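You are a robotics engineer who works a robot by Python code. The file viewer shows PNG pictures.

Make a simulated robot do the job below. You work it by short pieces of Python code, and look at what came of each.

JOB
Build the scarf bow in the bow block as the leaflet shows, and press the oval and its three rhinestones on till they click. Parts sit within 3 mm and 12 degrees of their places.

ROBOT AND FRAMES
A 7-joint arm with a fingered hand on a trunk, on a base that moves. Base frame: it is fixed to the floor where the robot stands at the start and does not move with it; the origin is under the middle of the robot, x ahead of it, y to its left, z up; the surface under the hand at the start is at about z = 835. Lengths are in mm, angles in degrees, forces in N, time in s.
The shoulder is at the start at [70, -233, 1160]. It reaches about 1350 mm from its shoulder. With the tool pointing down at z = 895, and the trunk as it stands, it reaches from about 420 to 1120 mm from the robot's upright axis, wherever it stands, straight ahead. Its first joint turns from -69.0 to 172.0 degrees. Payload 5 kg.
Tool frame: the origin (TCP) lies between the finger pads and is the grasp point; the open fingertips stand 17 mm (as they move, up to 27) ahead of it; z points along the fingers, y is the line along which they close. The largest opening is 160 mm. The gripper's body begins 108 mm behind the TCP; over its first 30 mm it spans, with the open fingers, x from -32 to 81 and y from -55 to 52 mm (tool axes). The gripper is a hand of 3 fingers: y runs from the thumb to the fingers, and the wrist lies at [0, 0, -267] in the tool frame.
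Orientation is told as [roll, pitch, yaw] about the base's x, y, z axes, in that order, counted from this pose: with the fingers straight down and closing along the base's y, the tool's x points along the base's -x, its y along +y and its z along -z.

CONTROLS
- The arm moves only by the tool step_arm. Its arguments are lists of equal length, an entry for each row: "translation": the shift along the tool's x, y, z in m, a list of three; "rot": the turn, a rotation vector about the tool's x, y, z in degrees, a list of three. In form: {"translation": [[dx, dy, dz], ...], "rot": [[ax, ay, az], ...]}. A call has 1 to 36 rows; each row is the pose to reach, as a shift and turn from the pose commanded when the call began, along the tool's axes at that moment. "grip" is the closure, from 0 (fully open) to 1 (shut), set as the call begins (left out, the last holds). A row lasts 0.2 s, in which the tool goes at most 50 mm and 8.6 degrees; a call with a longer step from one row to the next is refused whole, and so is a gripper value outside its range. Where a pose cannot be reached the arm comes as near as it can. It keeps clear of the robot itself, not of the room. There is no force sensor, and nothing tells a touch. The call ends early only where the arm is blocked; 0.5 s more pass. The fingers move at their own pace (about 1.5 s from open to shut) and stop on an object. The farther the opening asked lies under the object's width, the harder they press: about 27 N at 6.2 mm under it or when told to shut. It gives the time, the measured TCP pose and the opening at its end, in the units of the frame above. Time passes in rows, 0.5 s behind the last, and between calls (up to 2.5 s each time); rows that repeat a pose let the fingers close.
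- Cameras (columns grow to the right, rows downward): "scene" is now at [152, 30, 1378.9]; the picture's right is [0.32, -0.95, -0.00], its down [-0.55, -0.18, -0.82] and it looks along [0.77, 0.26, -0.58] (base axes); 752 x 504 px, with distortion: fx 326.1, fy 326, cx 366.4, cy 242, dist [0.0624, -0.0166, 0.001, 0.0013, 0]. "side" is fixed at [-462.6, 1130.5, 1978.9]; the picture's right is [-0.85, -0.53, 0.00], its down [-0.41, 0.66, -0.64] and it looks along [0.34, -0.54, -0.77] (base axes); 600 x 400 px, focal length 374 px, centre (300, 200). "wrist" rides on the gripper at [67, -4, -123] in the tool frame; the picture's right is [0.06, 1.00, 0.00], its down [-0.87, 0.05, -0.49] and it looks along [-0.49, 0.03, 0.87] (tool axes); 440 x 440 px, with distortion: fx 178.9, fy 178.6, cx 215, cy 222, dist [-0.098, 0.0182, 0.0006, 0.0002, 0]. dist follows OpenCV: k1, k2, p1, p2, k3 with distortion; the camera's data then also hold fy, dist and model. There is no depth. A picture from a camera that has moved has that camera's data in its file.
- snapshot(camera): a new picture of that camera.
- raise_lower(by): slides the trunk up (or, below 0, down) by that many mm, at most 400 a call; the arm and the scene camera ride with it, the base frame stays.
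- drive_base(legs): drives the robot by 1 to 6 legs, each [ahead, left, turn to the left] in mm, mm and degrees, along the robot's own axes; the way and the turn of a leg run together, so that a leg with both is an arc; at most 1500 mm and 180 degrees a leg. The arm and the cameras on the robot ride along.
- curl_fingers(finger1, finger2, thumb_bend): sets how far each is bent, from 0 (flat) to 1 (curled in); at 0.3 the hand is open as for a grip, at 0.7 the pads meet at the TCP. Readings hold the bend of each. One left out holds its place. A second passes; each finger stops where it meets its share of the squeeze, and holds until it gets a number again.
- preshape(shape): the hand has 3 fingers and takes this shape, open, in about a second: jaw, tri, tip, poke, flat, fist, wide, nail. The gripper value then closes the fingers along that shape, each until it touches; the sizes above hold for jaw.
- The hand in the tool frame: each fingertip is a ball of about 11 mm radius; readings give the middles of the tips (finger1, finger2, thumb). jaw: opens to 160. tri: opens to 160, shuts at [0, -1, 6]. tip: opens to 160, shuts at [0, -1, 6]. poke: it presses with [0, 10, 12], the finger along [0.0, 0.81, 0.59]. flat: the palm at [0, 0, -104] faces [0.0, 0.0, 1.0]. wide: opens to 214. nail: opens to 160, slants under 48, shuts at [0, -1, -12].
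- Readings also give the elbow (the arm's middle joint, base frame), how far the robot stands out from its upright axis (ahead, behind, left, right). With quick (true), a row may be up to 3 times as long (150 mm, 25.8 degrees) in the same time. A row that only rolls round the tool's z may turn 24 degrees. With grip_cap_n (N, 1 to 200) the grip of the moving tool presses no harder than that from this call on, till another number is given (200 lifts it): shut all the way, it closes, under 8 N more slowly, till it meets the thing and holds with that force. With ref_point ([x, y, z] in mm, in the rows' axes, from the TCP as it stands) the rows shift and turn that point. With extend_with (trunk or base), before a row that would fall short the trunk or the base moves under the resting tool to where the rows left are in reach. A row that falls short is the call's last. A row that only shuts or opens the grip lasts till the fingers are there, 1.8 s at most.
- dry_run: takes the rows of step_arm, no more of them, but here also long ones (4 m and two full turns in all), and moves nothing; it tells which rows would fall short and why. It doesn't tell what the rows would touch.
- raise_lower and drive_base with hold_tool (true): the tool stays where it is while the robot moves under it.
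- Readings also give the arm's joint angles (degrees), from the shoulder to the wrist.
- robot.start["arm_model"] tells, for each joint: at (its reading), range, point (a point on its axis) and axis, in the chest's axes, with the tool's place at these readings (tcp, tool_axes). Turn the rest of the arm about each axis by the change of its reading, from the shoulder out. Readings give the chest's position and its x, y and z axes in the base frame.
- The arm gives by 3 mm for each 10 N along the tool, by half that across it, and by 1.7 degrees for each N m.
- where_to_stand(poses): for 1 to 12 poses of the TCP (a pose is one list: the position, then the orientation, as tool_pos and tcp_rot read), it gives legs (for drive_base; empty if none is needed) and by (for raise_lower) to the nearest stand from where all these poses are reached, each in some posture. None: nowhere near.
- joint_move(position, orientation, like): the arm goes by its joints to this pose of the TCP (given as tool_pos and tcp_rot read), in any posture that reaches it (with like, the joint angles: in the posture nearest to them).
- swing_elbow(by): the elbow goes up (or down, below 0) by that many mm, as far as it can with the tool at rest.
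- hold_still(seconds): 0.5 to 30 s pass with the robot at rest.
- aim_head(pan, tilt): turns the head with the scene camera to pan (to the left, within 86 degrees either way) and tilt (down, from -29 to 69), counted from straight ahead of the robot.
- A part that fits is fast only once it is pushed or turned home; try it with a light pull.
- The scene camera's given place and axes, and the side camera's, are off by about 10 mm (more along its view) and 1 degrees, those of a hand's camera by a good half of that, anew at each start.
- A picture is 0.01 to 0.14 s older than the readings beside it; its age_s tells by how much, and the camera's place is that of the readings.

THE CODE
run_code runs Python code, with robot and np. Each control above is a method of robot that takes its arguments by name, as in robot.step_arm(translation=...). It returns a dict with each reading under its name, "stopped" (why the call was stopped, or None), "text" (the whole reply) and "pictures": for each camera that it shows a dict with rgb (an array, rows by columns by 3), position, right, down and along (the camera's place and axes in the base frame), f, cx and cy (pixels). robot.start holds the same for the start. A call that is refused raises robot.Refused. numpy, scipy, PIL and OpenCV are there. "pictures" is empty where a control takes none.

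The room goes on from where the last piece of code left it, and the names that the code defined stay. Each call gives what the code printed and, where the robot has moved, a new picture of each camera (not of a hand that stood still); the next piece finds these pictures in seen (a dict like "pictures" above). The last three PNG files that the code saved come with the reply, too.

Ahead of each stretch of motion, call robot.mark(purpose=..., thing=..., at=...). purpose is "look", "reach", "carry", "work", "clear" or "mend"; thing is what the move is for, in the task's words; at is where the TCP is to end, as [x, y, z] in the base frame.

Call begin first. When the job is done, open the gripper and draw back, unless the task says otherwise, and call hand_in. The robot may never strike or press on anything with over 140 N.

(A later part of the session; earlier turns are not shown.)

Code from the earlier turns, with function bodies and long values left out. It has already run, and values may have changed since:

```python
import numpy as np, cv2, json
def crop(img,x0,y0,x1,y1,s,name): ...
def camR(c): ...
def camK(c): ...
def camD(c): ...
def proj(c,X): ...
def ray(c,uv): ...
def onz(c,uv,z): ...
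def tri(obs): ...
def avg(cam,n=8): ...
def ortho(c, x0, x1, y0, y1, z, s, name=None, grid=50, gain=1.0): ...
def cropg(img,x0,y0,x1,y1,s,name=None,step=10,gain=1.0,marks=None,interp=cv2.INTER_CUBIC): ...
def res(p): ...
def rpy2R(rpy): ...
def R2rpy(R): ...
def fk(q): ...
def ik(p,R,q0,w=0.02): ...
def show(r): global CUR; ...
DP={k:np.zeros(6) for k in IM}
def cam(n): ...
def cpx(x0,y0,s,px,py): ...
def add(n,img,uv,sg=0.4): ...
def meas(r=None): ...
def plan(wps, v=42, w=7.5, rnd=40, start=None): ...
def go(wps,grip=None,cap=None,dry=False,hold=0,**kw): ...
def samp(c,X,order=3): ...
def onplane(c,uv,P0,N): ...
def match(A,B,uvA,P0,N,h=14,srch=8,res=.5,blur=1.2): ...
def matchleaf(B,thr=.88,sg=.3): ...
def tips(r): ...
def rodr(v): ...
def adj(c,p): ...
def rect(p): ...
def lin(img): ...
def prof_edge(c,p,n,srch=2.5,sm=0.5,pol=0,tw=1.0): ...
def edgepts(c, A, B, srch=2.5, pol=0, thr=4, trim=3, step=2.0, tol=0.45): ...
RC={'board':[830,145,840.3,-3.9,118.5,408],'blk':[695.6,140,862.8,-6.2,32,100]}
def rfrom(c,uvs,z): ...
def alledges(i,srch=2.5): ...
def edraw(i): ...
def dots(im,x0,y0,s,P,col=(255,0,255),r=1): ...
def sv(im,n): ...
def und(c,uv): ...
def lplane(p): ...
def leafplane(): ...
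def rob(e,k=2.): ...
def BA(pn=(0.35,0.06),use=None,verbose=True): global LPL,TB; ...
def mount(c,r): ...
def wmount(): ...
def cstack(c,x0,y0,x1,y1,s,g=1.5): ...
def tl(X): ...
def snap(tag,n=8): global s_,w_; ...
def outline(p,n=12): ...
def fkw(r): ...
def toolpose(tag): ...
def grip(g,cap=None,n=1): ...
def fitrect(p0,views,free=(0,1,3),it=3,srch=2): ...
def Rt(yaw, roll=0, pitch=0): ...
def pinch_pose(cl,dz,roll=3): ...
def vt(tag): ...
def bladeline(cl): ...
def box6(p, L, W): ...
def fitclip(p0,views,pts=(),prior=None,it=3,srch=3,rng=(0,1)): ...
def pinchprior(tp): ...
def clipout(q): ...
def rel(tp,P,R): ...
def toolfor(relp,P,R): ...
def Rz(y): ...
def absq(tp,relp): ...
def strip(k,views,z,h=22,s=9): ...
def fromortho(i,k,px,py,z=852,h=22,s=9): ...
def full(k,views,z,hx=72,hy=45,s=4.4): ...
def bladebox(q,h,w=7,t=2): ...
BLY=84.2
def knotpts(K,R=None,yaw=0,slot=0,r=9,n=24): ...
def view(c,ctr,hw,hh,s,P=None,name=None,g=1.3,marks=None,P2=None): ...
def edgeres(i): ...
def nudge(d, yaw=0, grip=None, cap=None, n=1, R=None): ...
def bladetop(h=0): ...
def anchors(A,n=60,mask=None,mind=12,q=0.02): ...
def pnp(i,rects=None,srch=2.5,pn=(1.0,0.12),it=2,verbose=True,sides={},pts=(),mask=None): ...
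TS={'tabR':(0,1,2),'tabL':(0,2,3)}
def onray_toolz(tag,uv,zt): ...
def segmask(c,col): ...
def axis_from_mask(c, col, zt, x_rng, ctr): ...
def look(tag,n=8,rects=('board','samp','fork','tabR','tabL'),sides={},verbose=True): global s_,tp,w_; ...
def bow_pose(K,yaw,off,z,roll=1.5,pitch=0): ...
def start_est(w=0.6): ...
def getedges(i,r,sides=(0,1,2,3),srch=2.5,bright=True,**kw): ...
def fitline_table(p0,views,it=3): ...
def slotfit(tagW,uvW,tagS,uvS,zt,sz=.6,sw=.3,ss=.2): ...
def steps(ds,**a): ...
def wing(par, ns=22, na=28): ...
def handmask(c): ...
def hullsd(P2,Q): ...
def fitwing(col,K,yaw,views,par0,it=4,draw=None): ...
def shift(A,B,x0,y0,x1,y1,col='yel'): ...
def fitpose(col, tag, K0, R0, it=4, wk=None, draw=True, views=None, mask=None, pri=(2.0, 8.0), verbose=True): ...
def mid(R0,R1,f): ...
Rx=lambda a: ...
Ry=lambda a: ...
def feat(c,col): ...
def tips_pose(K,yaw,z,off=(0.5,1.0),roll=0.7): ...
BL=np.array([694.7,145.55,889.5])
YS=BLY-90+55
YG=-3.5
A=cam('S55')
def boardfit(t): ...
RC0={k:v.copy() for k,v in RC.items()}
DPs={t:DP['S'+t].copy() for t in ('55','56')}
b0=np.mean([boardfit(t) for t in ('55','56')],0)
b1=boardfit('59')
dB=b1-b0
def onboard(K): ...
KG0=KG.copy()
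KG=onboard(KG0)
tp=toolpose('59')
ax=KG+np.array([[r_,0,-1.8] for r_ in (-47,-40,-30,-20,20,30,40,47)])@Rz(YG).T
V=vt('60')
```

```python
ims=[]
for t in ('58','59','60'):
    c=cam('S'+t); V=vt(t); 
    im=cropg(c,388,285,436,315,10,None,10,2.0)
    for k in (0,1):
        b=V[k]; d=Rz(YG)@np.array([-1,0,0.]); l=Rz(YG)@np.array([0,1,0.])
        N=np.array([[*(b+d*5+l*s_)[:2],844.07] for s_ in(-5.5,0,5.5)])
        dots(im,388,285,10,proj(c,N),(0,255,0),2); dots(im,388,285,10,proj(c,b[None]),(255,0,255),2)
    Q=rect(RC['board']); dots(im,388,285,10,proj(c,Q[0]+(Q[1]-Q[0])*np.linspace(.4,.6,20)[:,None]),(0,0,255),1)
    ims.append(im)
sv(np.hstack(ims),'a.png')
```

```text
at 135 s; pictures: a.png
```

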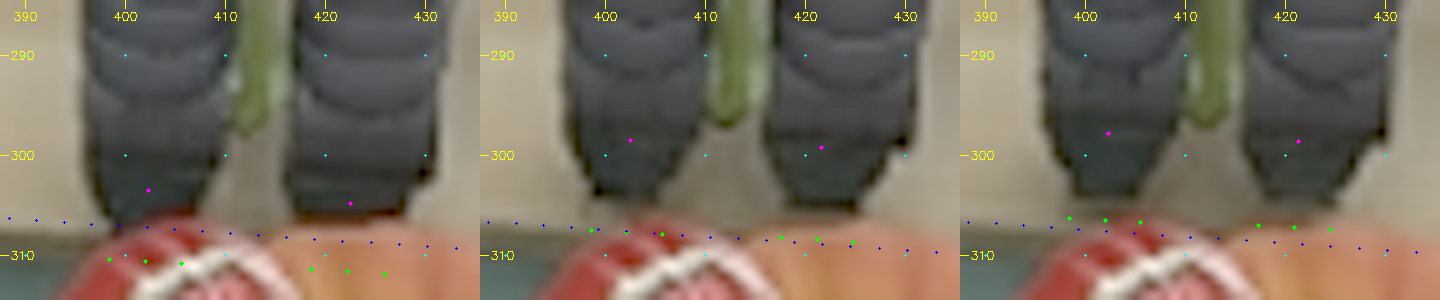

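```python
steps([[0.6,0,-1.2]])
look('61',rects=('board','samp','fork','tabR','tabL'),verbose=False)
V=vt('61'); print(np.round((V-KG)@Rz(YG),1))
view(cam('W61'),KG,90,40,7,P=np.r_[knotpts(KG,yaw=YG,slot=90),ax],P2=V,name='a.png',g=1.5)
if tp[0][2]<861.4:
    grip(1.0,3)
    look('62',rects=('board','samp','fork','tabR','tabL'),verbose=False)
    V=vt('62'); print(np.round((V-KG)@Rz(YG),1))
    view(cam('W62'),KG,90,40,7,P=np.r_[knotpts(KG,yaw=YG,slot=90),ax],P2=V,name='b.png',g=1.5)
    view(cam('S62'),KG,30,40,10,P=ax,name='c.png',g=1.6)
```

```text
{'stopped': None, 'time_s': 135.4, 'tool_pos': [852.3, 157.3, 860.4], 'tcp_rot': [1.2, -0.3, 86.8], 'opening': 88.2, 'shape': 'tip', 'bend': [0.48, 0.48, 0.48], 'fingertips': [[16.0, 55.7, 6.6], [-15.0, 55.6, 6.1], [0.2, -55.6, 4.9]], 'joint angles': [138.9, 23.9, -119.5, 118.2, -62.2, 36.4, 4.7], 'robot x, y, heading': [232.1, 204.1, 0.1], 'chest position': [237.1, 203.3, 959.2]}
mount [  67.96   -4.66 -123.48] rot [-0.09  0.15 -0.04] scene [ 392.1  209.  1191. ] [ 0.8802  0.0482 -0.4722]
tool [850.99 154.62 861.68] [ 1.07 -0.2  86.76] minus reading [-1.3 -2.7  1.3]
[[-51.4 -16.7  -0.3]
 [-51.8  14.6   0.4]
 [ 62.   -1.6  -1.3]]
a.png origin 119 179 scale 7
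at 135 s; pictures: scene, wrist, side, a.png
```

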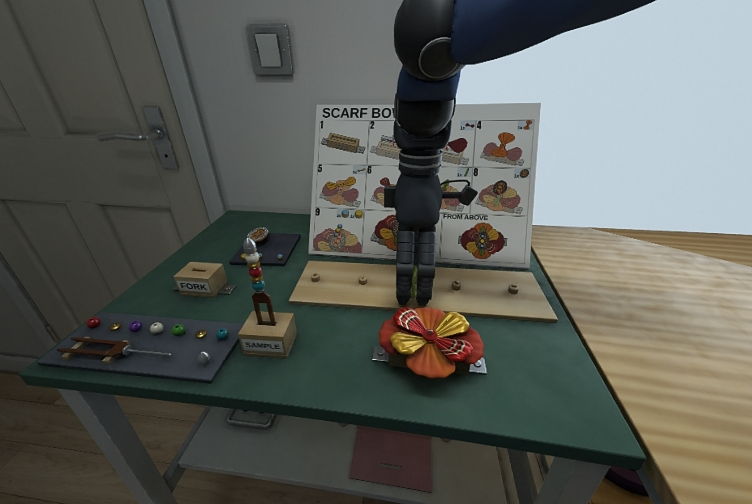

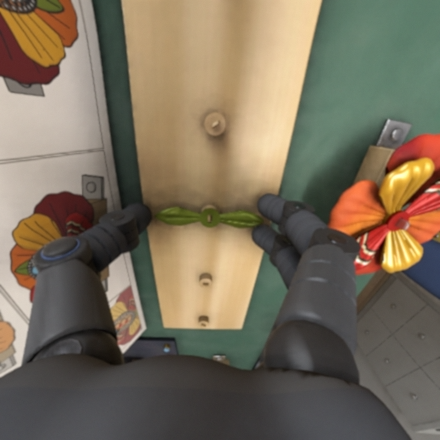

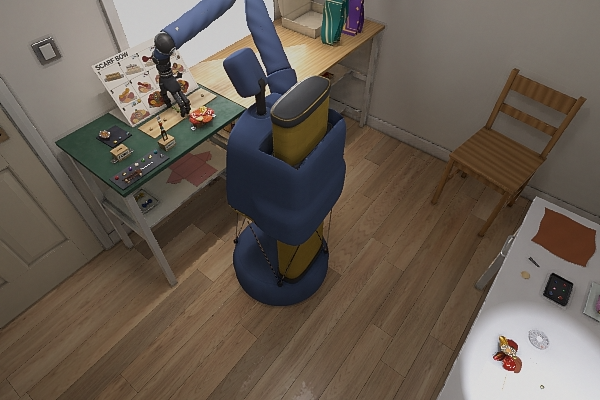

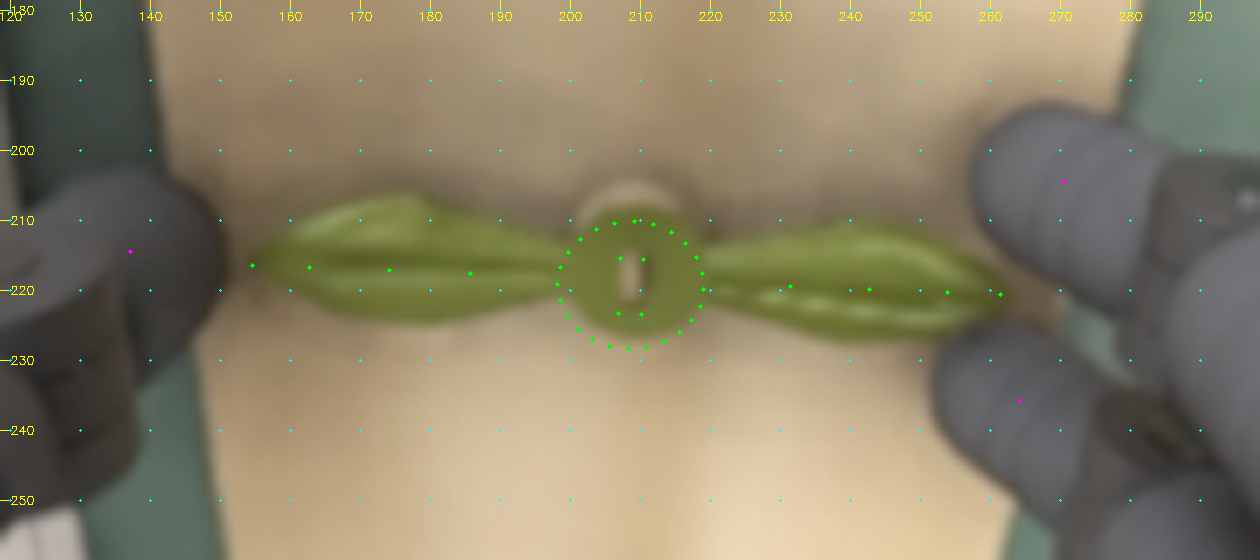

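```python
steps([[0,0,1.5]]*3,grip=1.0,grip_cap_n=3)
look('62',rects=('board','samp','fork','tabR','tabL'),verbose=False)
V=vt('62'); print(np.round((V-KG)@Rz(YG),1))
view(cam('W62'),KG,90,40,7,P=np.r_[knotpts(KG,yaw=YG,slot=90),ax],P2=V,name='b.png',g=1.5)
view(cam('S62'),KG,30,40,10,P=ax,name='c.png',g=1.6)
```

```text
{'stopped': None, 'time_s': 136.5, 'tool_pos': [851.0, 156.4, 861.5], 'tcp_rot': [1.0, -0.3, 86.8], 'opening': 77.8, 'shape': 'tip', 'bend': [0.52, 0.52, 0.49], 'fingertips': [[15.3, 46.3, 6.2], [-14.1, 45.9, 6.8], [0.1, -54.0, 4.6]], 'joint angles': [139.0, 23.9, -119.4, 118.3, -62.2, 36.4, 4.8], 'robot x, y, heading': [232.1, 204.1, 0.1], 'chest position': [237.2, 203.2, 959.2]}
mount [  67.25   -5.26 -122.96] rot [-0.1   0.02  0.08] scene [ 392.2  208.8 1191. ] [ 0.8802  0.0482 -0.4722]
tool [850.36 154.65 862.7 ] [ 0.9  -0.19 86.86] minus reading [-0.6 -1.8  1.2]
[[-42.6 -16.1   0.8]
 [-42.8  13.6   0.4]
 [ 59.8  -1.4   0.2]]
b.png origin 118 179 scale 7
c.png origin 381 239 scale 10
at 136 s; pictures: scene, wrist, side, b.png, c.png
```

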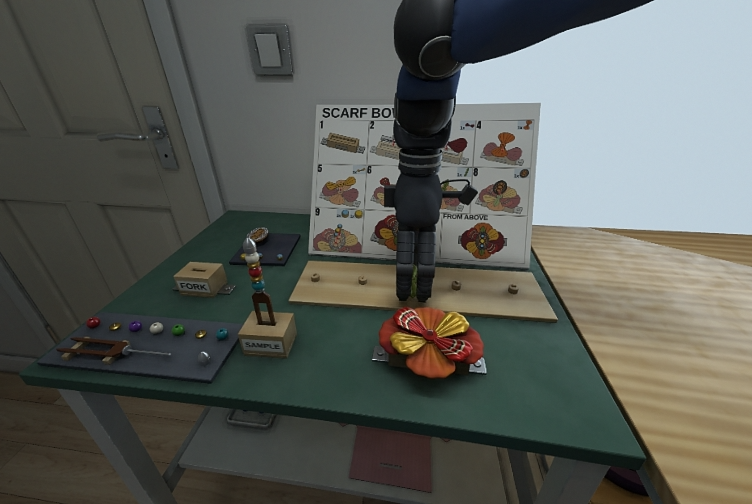

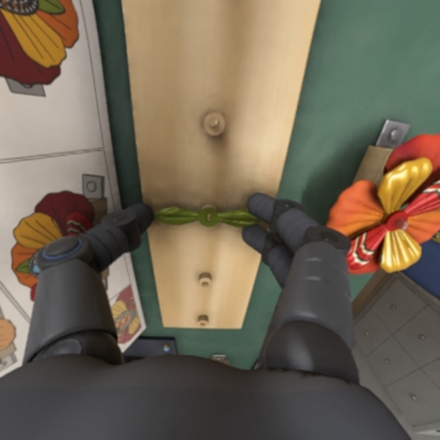

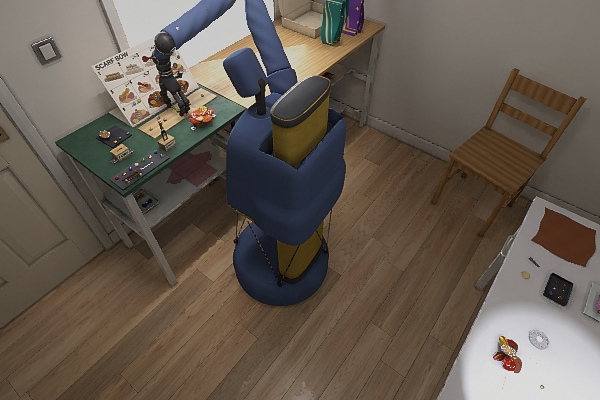

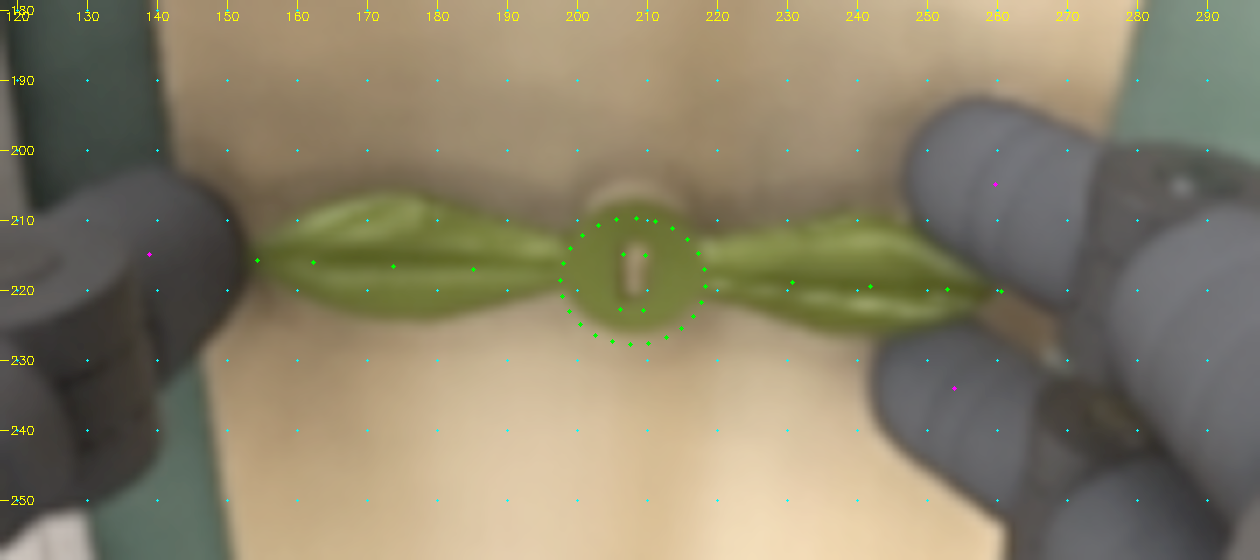

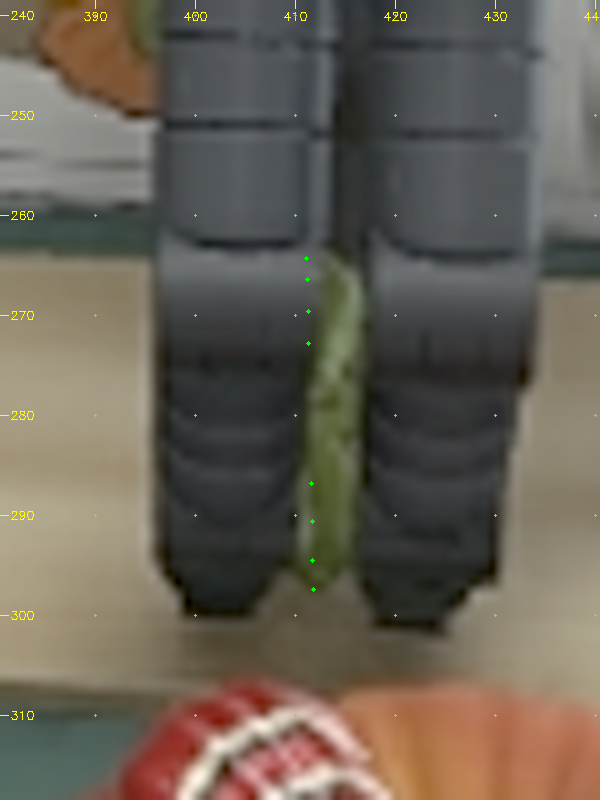

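```python
robot.mark(purpose='carry',thing='green leaf',at=[700,145,902])
steps([[0,0,1.2],[0,0,3.5],[0,0,6]])
look('63',rects=('board','samp','fork','tabR','tabL'),verbose=False)
sv(np.vstack([cropg(cam('W'+t),130,190,280,245,8,None,10,1.5) for t in('62','63')]),'a.png')
for b in ((152,202,195,230),(195,204,222,232),(220,205,246,230)): print(shift(cam('W62'),cam('W63'),*b,col='grn'))
sv(np.hstack([cropg(cam('S'+t),392,250,436,310,10,None,10,1.8) for t in('62','63')]),'b.png')
```

```text
{'stopped': None, 'time_s': 137.6, 'tool_pos': [853.2, 156.4, 866.2], 'tcp_rot': [0.8, -0.3, 87.0], 'opening': 74.4, 'shape': 'tip', 'bend': [0.55, 0.56, 0.47], 'fingertips': [[15.2, 40.0, 6.3], [-14.8, 39.5, 6.9], [0.8, -58.0, 5.5]], 'joint angles': [139.4, 23.9, -119.2, 118.1, -62.5, 36.7, 4.6], 'robot x, y, heading': [232.2, 204.1, 0.1], 'chest position': [237.4, 203.2, 959.1]}
mount [  66.96   -3.6  -125.21] rot [-0.09  0.2  -0.08] scene [ 392.5  208.8 1190.9] [ 0.88    0.0482 -0.4725]
tool [849.1  155.35 866.82] [ 0.6  -0.47 87.12] minus reading [-4.1 -1.   0.6]
(0.9959, array([-5.63, -0.69], dtype=float32))
(0.9842, array([-5.9 , -0.69], dtype=float32))
(0.9889, array([-5.87, -0.54], dtype=float32))
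at 138 s; pictures: scene, wrist, side, a.png, b.png
```

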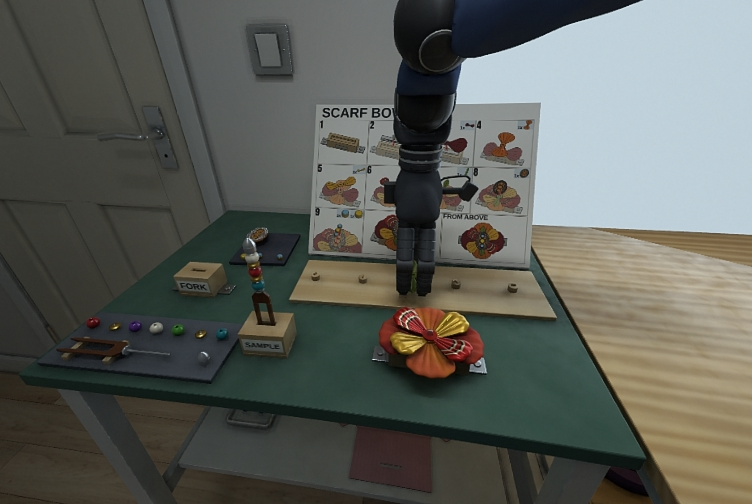

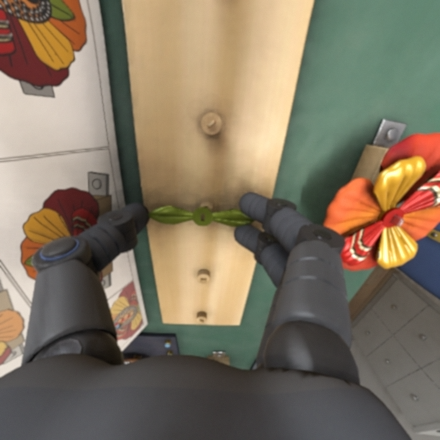

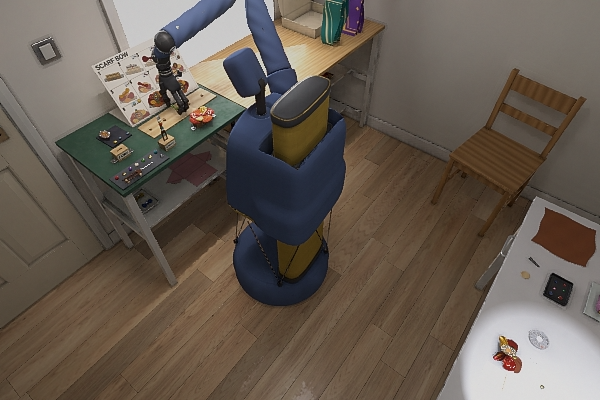

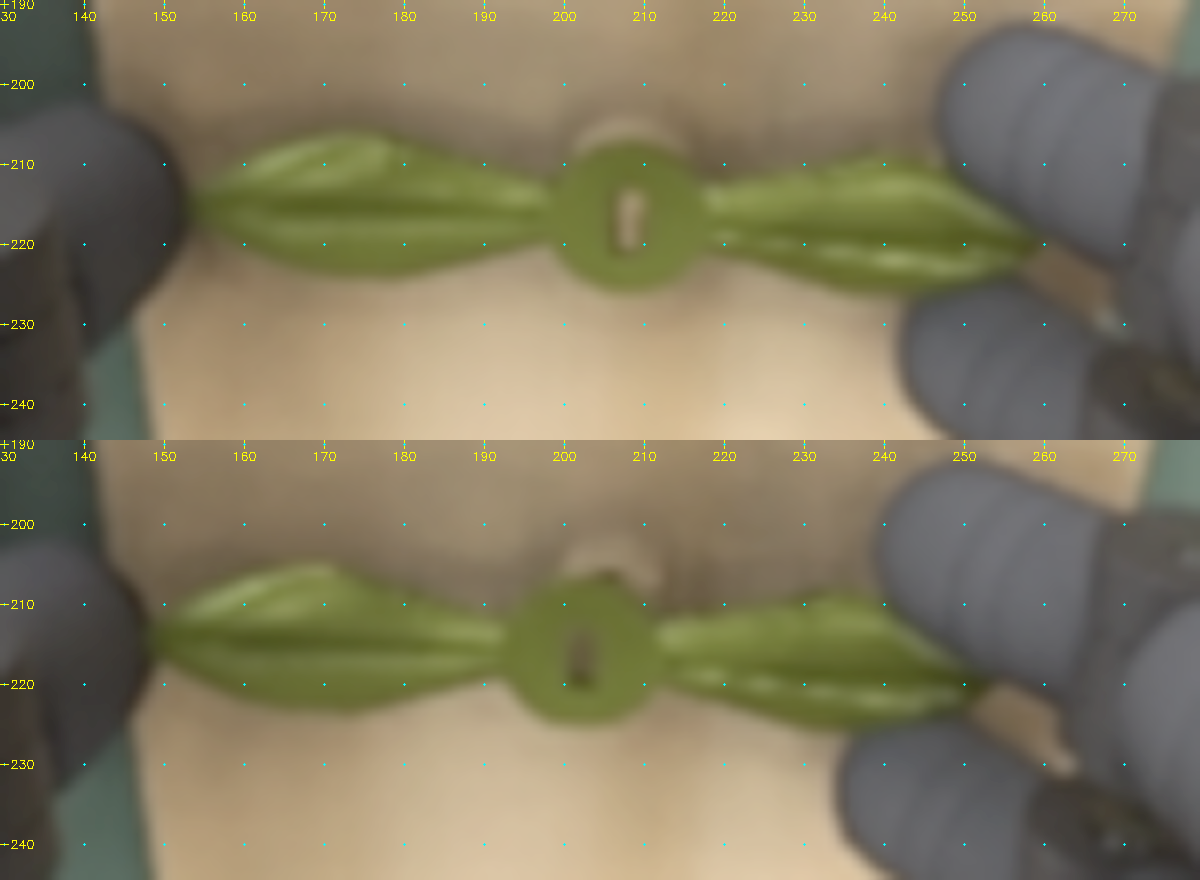

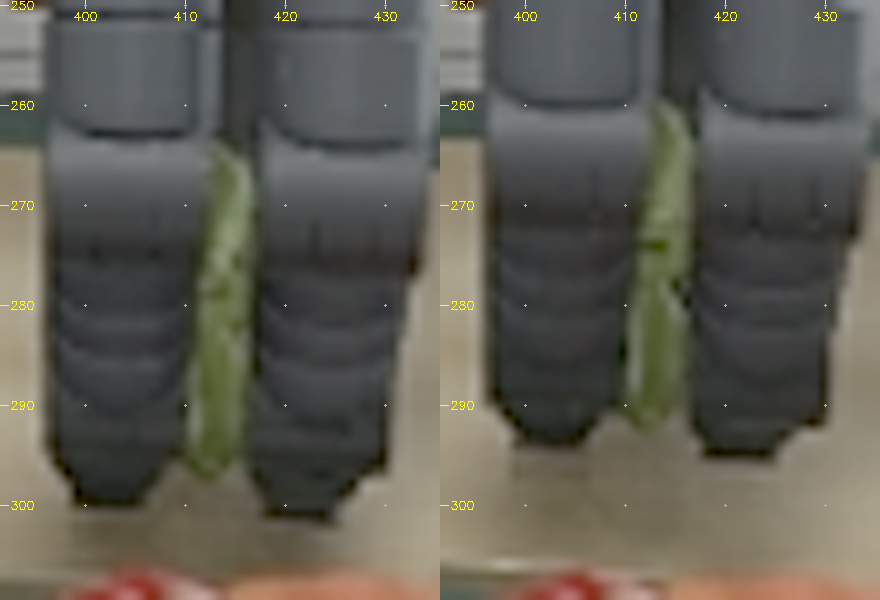

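```python
def reboard(t):
    global dB
    DP['S'+t]=np.zeros(6); pnp('S'+t,['samp','fork','tabR','tabL'],sides={'tabR':(1,2),'tabL':(2,3)},verbose=False)
    b1=fitrect(RC['board'],[('S'+t,(0,1,2,3))],srch=3); dB=b1-b0; RC['board']=RC0['board']+dB; print('board moved',np.round(dB[[0,1,3]],2))
reboard('63')
look('64',rects=('board','samp','fork','tabR','tabL'))
for b in ((147,202,190,230),(190,204,217,232),(215,205,240,230)): print(shift(cam('W63'),cam('W64'),*b,col='grn'))
X=slotfit('64',(202.2,216.8),'64',(413.2,274.0),6.6)
print(X, rel(tp,X,np.eye(3))[0])
sv(cropg(cam('W64'),180,196,226,238,20,None,10,1.5),'a.png')
```

```text
fit [848.3  149.34 844.07  -4.05 119.47 409.23] cost 2.6 [(0, 52), (1, 50), (2, 50), (3, 41)]
board moved [ 6.63 -0.62 -0.  ]
mount [  66.96   -3.6  -125.21] rot [-0.09  0.2  -0.08] scene [ 392.5  208.8 1190.9] [ 0.88    0.0482 -0.4725]
W64 dp [ 1.59 -1.27  0.18  0.01 -0.01 -0.02] cost 13.6 edges [('board', 0, 41), ('board', 2, 47), ('board', 3, 35), ('tabR', 0, 20), ('tabR', 1, 20), ('tabR', 2, 23)] pts 0
tool [851.43 154.74 868.23] [ 0.64 -0.21 86.85] minus reading [-1.8 -1.7  2. ]
(0.9997, array([-0.02,  0.01], dtype=float32))
(0.9998, array([0.02, 0.02], dtype=float32))
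(0.9997, array([-0.02, -0.02], dtype=float32))
slot-blade [157.33   7.38 -27.1 ] res [ 0.1 -1.1 -1.3 -0.1 -1.3] tool [ 1.79 -0.76  5.82]
[852.02721385 152.93144842 862.3974654 ] [ 1.78943687 -0.76365719  5.81837878]
at 138 s; pictures: a.png
```

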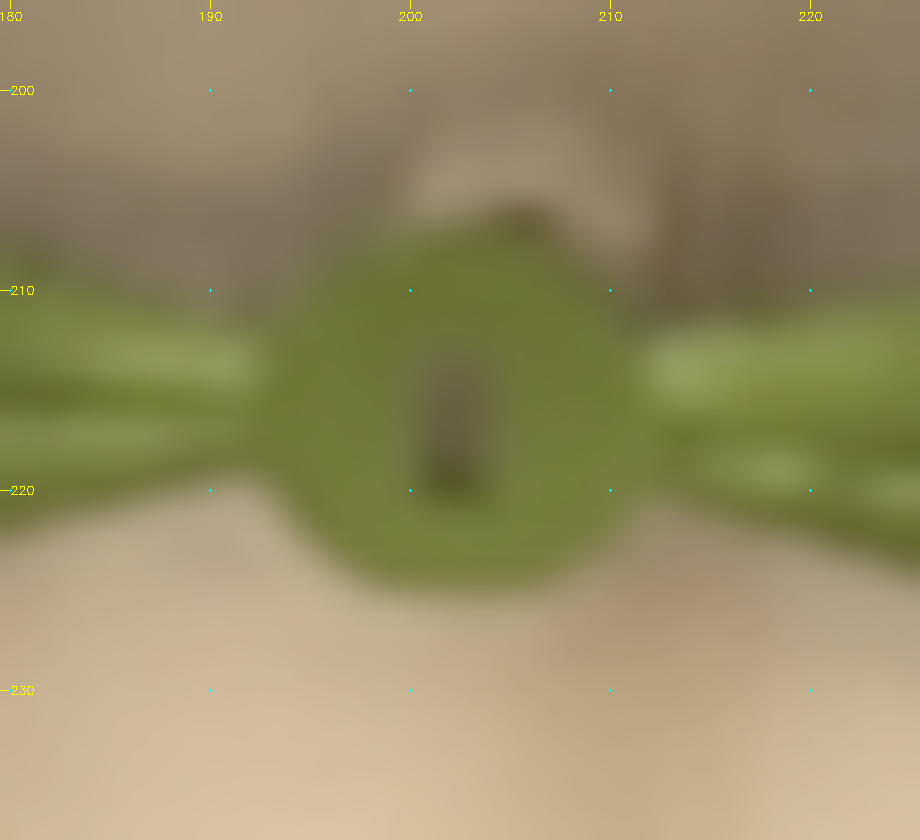

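```python
relk=(onray_toolz('64',(202.3,216.6),6.3),tp[1].T@Rz(-3.0)); print(relk[0])
p0,R0=start_est()
go([(p0+[0,0,10],R0),(p0+[-22,-1.5,48],R0)],start=(p0,R0),v=22,rnd=8)
look('65',rects=('board','samp','fork','tabR','tabL'),verbose=False)
for b in ((147,202,190,230),(190,204,217,232),(215,205,240,230)): print(shift(cam('W64'),cam('W65'),*b,col='grn'))
sv(np.vstack([cropg(cam('W'+t),130,190,280,245,8,None,10,1.5) for t in('64','65')]),'a.png')
```

```text
[ 1.39589065 -0.72201636  6.3       ]
5 rows
{'stopped': None, 'time_s': 139.1, 'tool_pos': [830.7, 154.4, 913.5], 'tcp_rot': [0.8, -0.3, 87.0], 'opening': 66.3, 'shape': 'tip', 'bend': [0.59, 0.6, 0.45], 'fingertips': [[15.4, 32.0, 6.6], [-15.2, 30.0, 7.7], [0.4, -63.8, 3.6]], 'joint angles': [143.3, 24.8, -117.3, 118.6, -64.3, 41.2, 4.6], 'robot x, y, heading': [232.2, 204.1, 0.1], 'chest position': [237.2, 203.2, 958.8]}
mount [  66.02   -4.46 -124.42] rot [-0.09  0.19 -0.17] scene [ 392.2  208.9 1190.6] [ 0.8801  0.0482 -0.4723]
tool [829.89 153.37 915.67] [ 0.66 -0.21 86.89] minus reading [-0.8 -1.   2.2]
(0.9839, array([-8.96, -0.9 ], dtype=float32))
(0.9651, array([-8.65, -0.93], dtype=float32))
(0.9668, array([-8.47, -0.99], dtype=float32))
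at 139 s; pictures: scene, wrist, side, a.png
```

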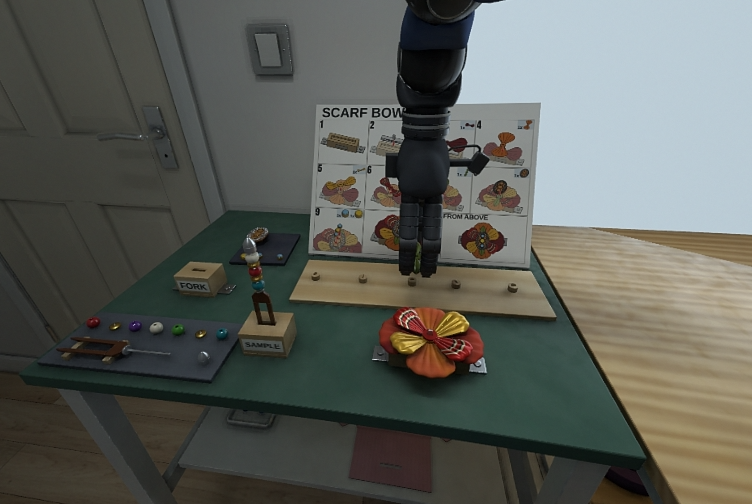

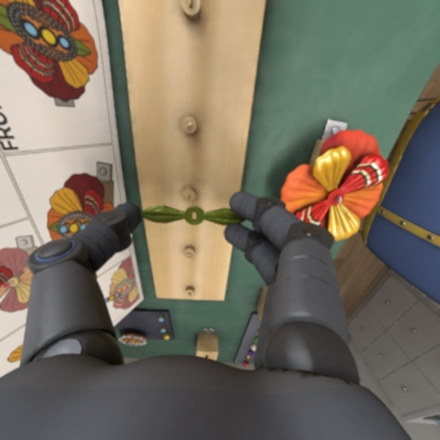

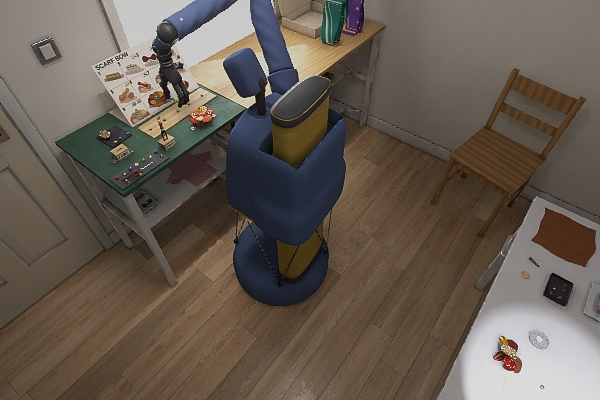

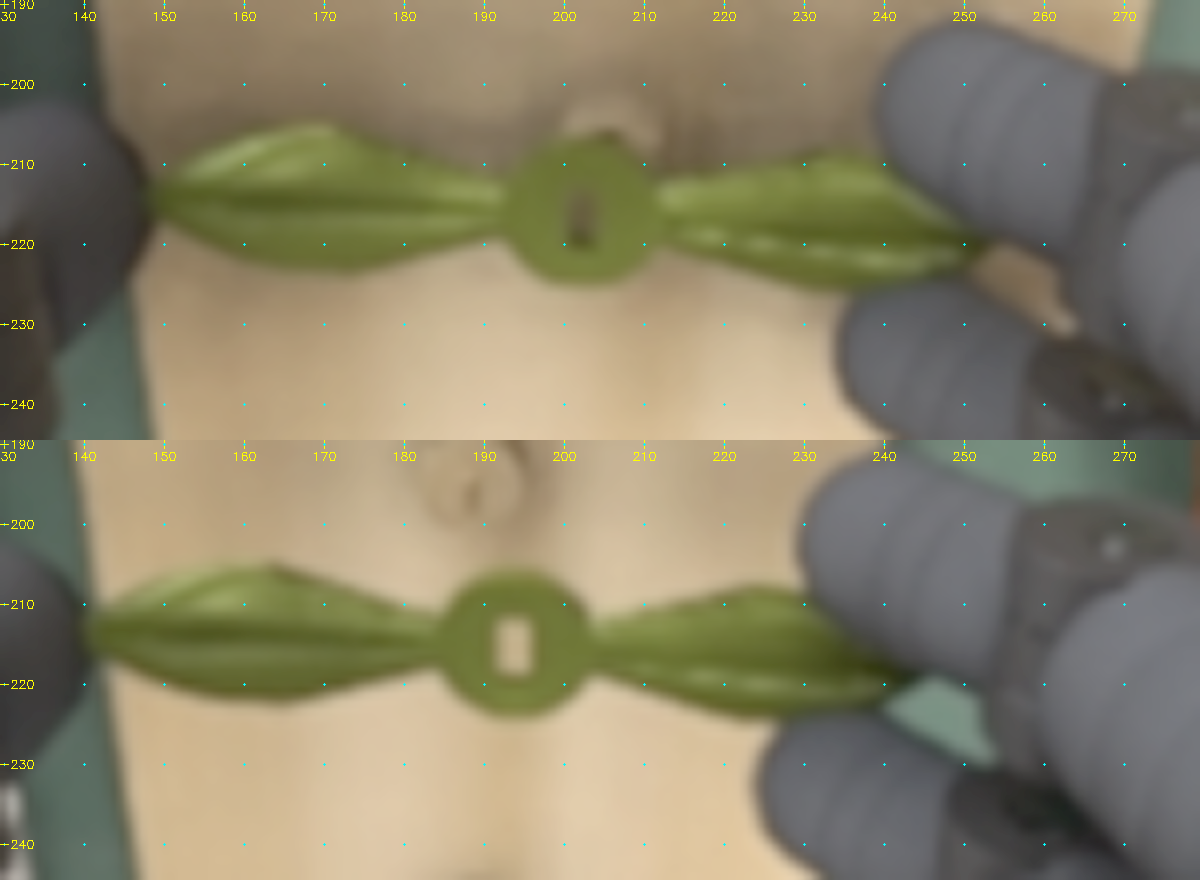

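```python
Xt=onray_toolz('65',(193.7-2.3,215.0-0.13),6.8); print(Xt)
relk=(Xt,tp[1].T@Rz(-3.0))
RG=Rz(BLY-90)@Ry(2.5)   # far end a little down
p1,R1=toolfor(relk,BL+[0,0,10],RG); p0,R0=start_est(); print(p1,R2rpy(R1))
robot.mark(purpose='carry',thing='green leaf',at=np.round(p1).tolist())
wp=[(np.array([p1[0]+18,p1[1]+1,917.]),mid(R0,R1,.9)),(p1+[0,0,6],R1),(p1,R1)]
go(wp,start=(p0,R0),v=26,w=6,rnd=12,grip=0.775,cap=3)
look('66',rects=('board','samp','fork','tabR','tabL'))
Kn=tp[0]+tp[1]@relk[0]; print('knot',Kn-BL)
P=knotpts(Kn,R=tp[1]@relk[1],slot=90)
view(cam('W66'),Kn,24,24,18,P=P,P2=bladetop(),name='a.png',g=1.5)
view(cam('S66'),Kn,40,40,11,P=P,P2=bladetop(),name='b.png',g=1.6)
sv(np.vstack([cropg(cam('W'+t),120,190,270,245,8,None,10,1.5) for t in('65','66')]),'c.png')
```

```text
[  2.35561249 -10.1644511    6.8       ]
[685.21839018 148.87488326 906.85861419] [ 3.16087536 -0.20779016 84.07836185]
9 rows
{'stopped': None, 'time_s': 141.6, 'tool_pos': [684.6, 151.1, 904.9], 'tcp_rot': [3.4, -0.1, 83.7], 'opening': 67.4, 'shape': 'tip', 'bend': [0.59, 0.6, 0.45], 'fingertips': [[15.4, 32.0, 6.6], [-15.2, 30.0, 7.7], [0.1, -65.2, 5.6]], 'joint angles': [145.8, 29.7, -108.5, 134.5, -60.1, 44.2, 24.8], 'robot x, y, heading': [232.1, 204.1, 0.1], 'chest position': [236.7, 203.9, 957.3]}
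mount [  66.27   -4.61 -124.21] rot [ 0.    0.13 -0.04] scene [ 391.5  208.5 1190.8] [ 0.8804  0.0483 -0.4717]
W66 dp [ 0.9  -0.95 -0.85 -0.    0.14 -0.24] cost 16.2 edges [('board', 0, 48), ('board', 2, 14), ('board', 3, 18), ('samp', 0, 6), ('samp', 1, 11), ('samp', 2, 6), ('samp', 3, 9), ('tabR', 0, 11), ('tabR', 1, 20), ('tabR', 2, 11)] pts 0
tool [684.09 150.08 907.11] [ 3.31 -0.12 83.87] minus reading [-0.5 -1.   2.2]
knot [-1.16011376  1.16481851 10.22545495]
a.png origin 167 191 scale 18
b.png origin 389 284 scale 11
at 142 s; pictures: scene, wrist, side, a.png, b.png, c.png
```

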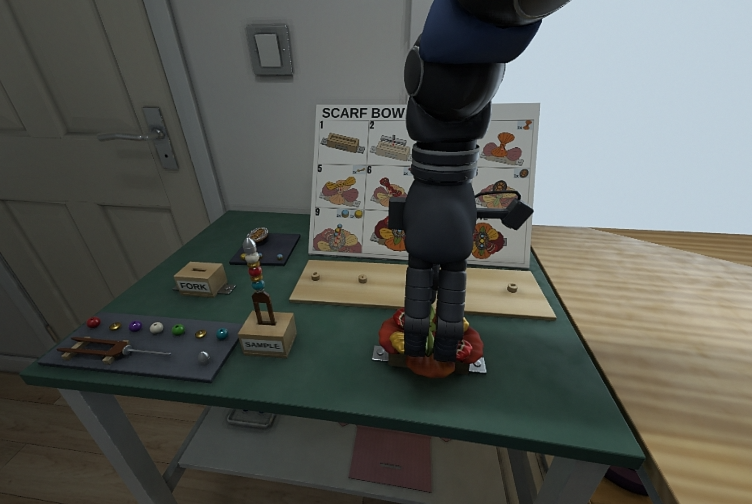

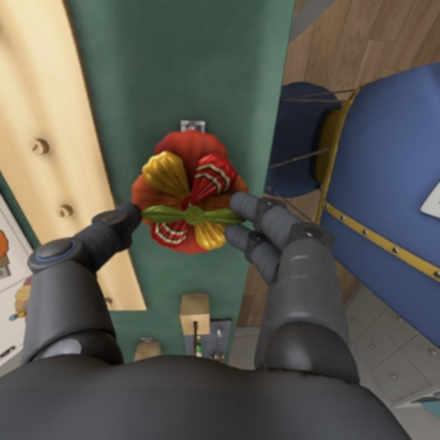

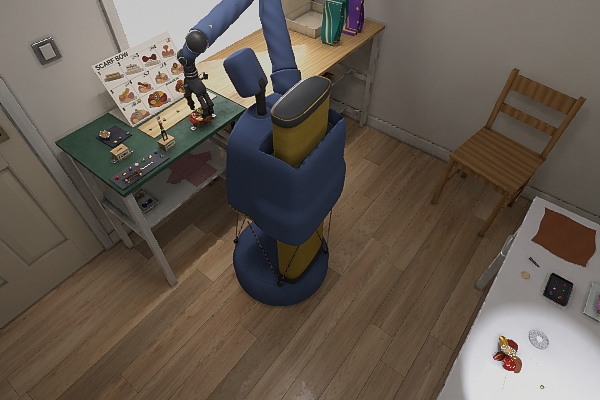

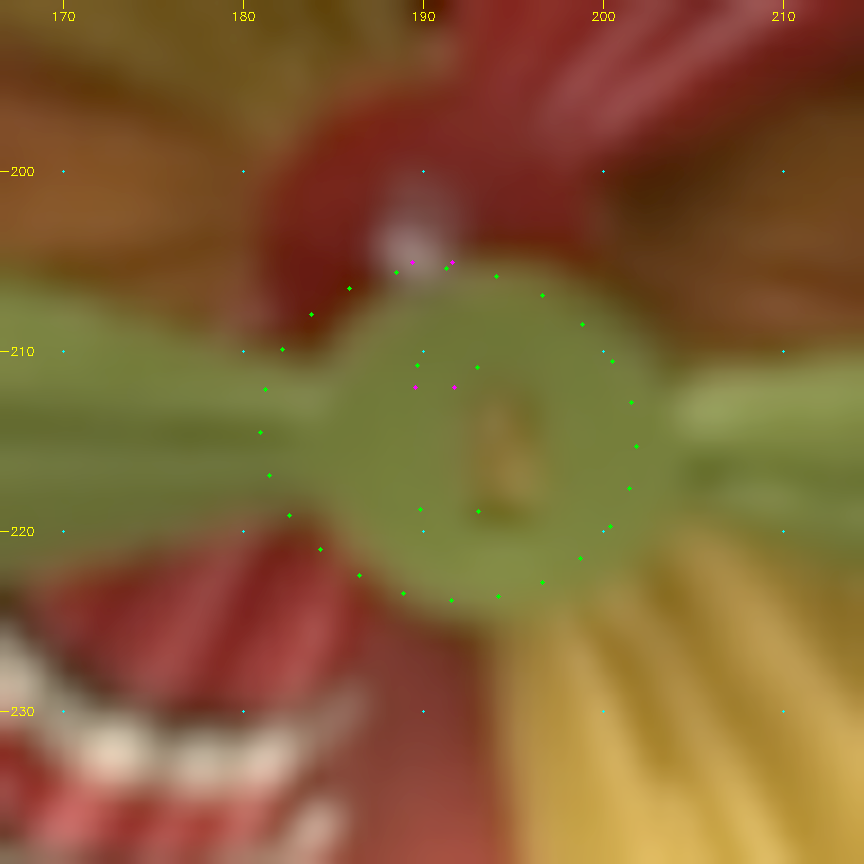

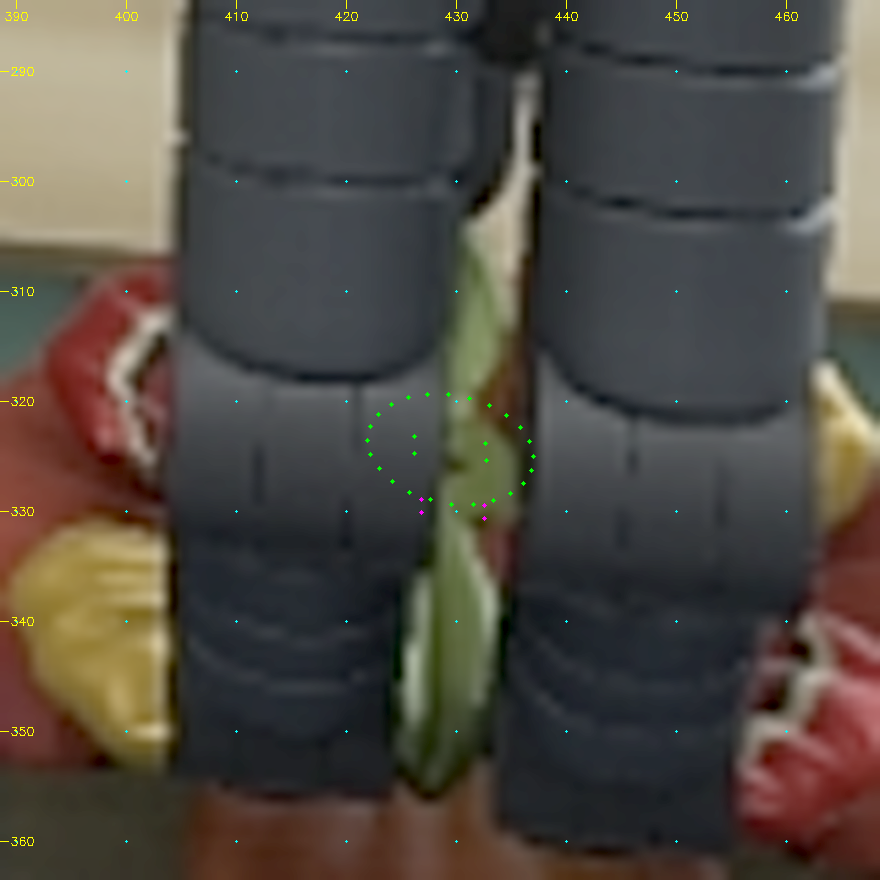

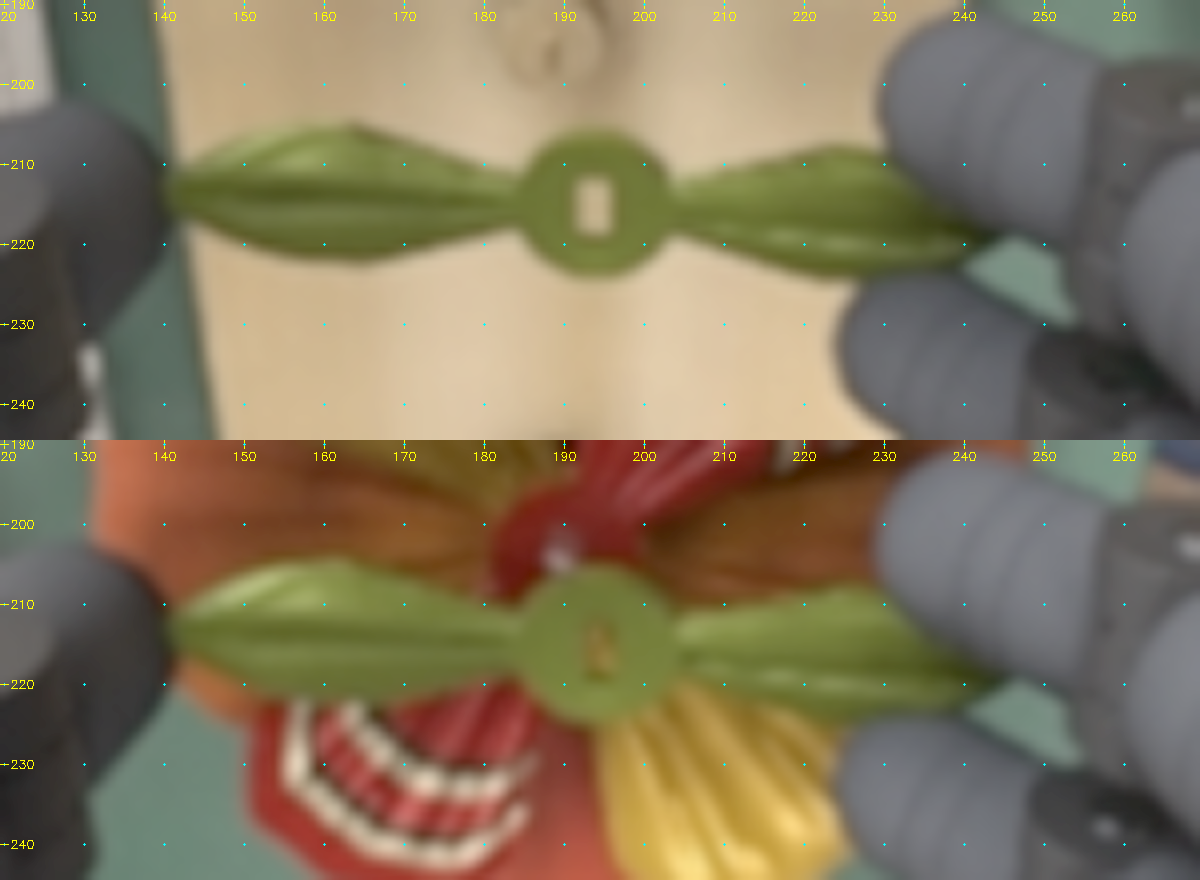

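```python
Ks=BL*[1,1,0]+[0,0,881.5]
near=BL+Rz(BLY)@np.array([-2.6,0,-0.3])
c=cam('W66'); print(proj(c,near),proj(c,Ks))
pnp('W66',['board','samp','tabR'],sides=TS,pts=[(near,(189.5,205.0),.35),(Ks,(190.0,204.2),.6)]); tp=toolpose('66'); print(tp[0],R2rpy(tp[1]))
Xt=onray_toolz('66',(194.2,215.6),6.6); relk=(Xt,relk[1]); Kn=tp[0]+tp[1]@Xt; print(Xt,Kn-BL)
print(proj(cam('S66'),Kn))
P=knotpts(Kn,R=tp[1]@relk[1],slot=90)
view(cam('W66'),Kn+[0,0,-8],22,22,20,P=P,P2=np.r_[bladetop(),knotpts(Ks,yaw=YS,slot=35)],name='a.png',g=1.9)
view(cam('S66'),Kn,16,16,22,P=P,P2=bladetop(),name='b.png',g=1.6)
```

```text
[190.52174513 205.82673854] [191.0327229 204.8603827]
W66 dp [ 0.98 -0.68 -0.89  0.04  0.14 -0.23] cost 25.9 edges [('board', 0, 48), ('board', 2, 14), ('board', 3, 18), ('samp', 0, 6), ('samp', 1, 11), ('samp', 2, 6), ('samp', 3, 9), ('tabR', 0, 11), ('tabR', 1, 20), ('tabR', 2, 11)] pts 2
[684.03145472 150.21493097 907.23303019] [ 3.31025100e+00 -8.02939756e-02  8.38677854e+01]
[ 1.86777458 -7.73332321  6.6       ] [-3.56968993  2.03363974 10.69488918]
[428.93175277 325.30591531]
a.png origin 173 189 scale 20
b.png origin 413 309 scale 22
at 142 s; pictures: a.png, b.png
```

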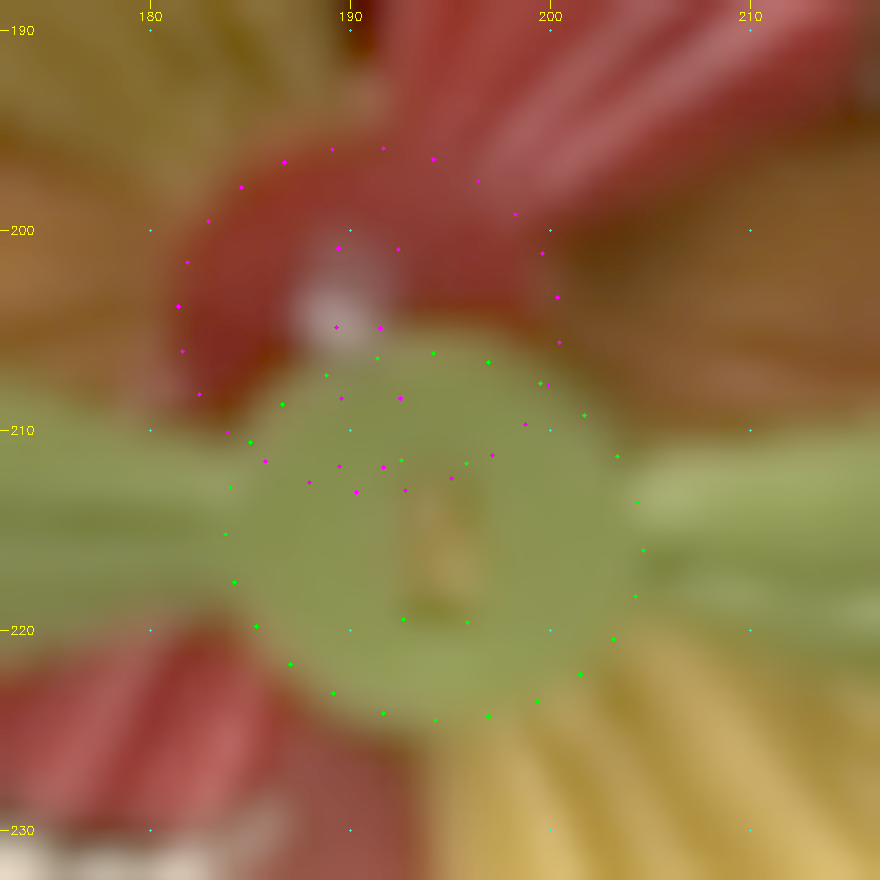

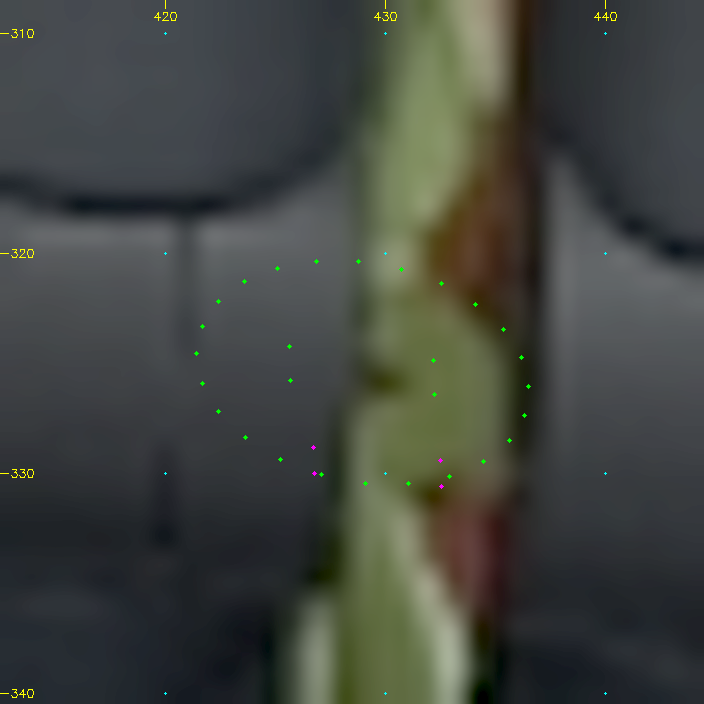

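```python
steps([[1.2,-0.6,-1.2],[2.6,-1.3,-3.6],[2.9,-1.5,-5.4]])
look('67',rects=('board','samp','fork','tabR','tabL'),verbose=False)
Kn=tp[0]+tp[1]@relk[0]; print('knot',Kn-BL)
P=knotpts(Kn,R=tp[1]@relk[1],slot=90)
view(cam('W67'),Kn+[0,0,-4],22,22,20,P=P,P2=np.r_[bladetop(),knotpts(Ks,yaw=YS,slot=35)],name='a.png',g=1.9)
view(cam('S67'),Kn,16,16,22,P=P,P2=bladetop(),name='b.png',g=1.6)
for b in ((140,202,180,228),(183,204,206,228),(205,205,228,228)): print(shift(cam('W66'),cam('W67'),*b,col='grn'))
```

```text
{'stopped': None, 'time_s': 142.6, 'tool_pos': [688.1, 150.1, 900.8], 'tcp_rot': [3.4, -0.1, 83.7], 'opening': 67.4, 'shape': 'tip', 'bend': [0.59, 0.6, 0.45], 'fingertips': [[15.4, 32.0, 6.6], [-15.2, 30.0, 7.7], [0.1, -65.2, 5.6]], 'joint angles': [145.3, 29.7, -108.9, 134.5, -60.3, 43.6, 24.4], 'robot x, y, heading': [232.1, 204.1, 0.1], 'chest position': [236.8, 203.9, 957.3]}
mount [  66.99   -4.46 -124.6 ] rot [-0.19  0.05  0.1 ] scene [ 391.6  208.5 1190.8] [ 0.8804  0.0483 -0.4718]
tool [687.62 148.37 902.94] [ 3.370e+00 -8.000e-02  8.384e+01] minus reading [-0.5 -1.7  2.1]
knot [0.01180113 0.18446908 6.39452437]
a.png origin 172 191 scale 20
b.png origin 414 310 scale 22
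(0.9735, array([0.66, 0.09], dtype=float32))
(0.9, array([0.44, 0.01], dtype=float32))
(0.9727, array([ 0.01, -0.36], dtype=float32))
at 143 s; pictures: scene, wrist, side, a.png, b.png
```

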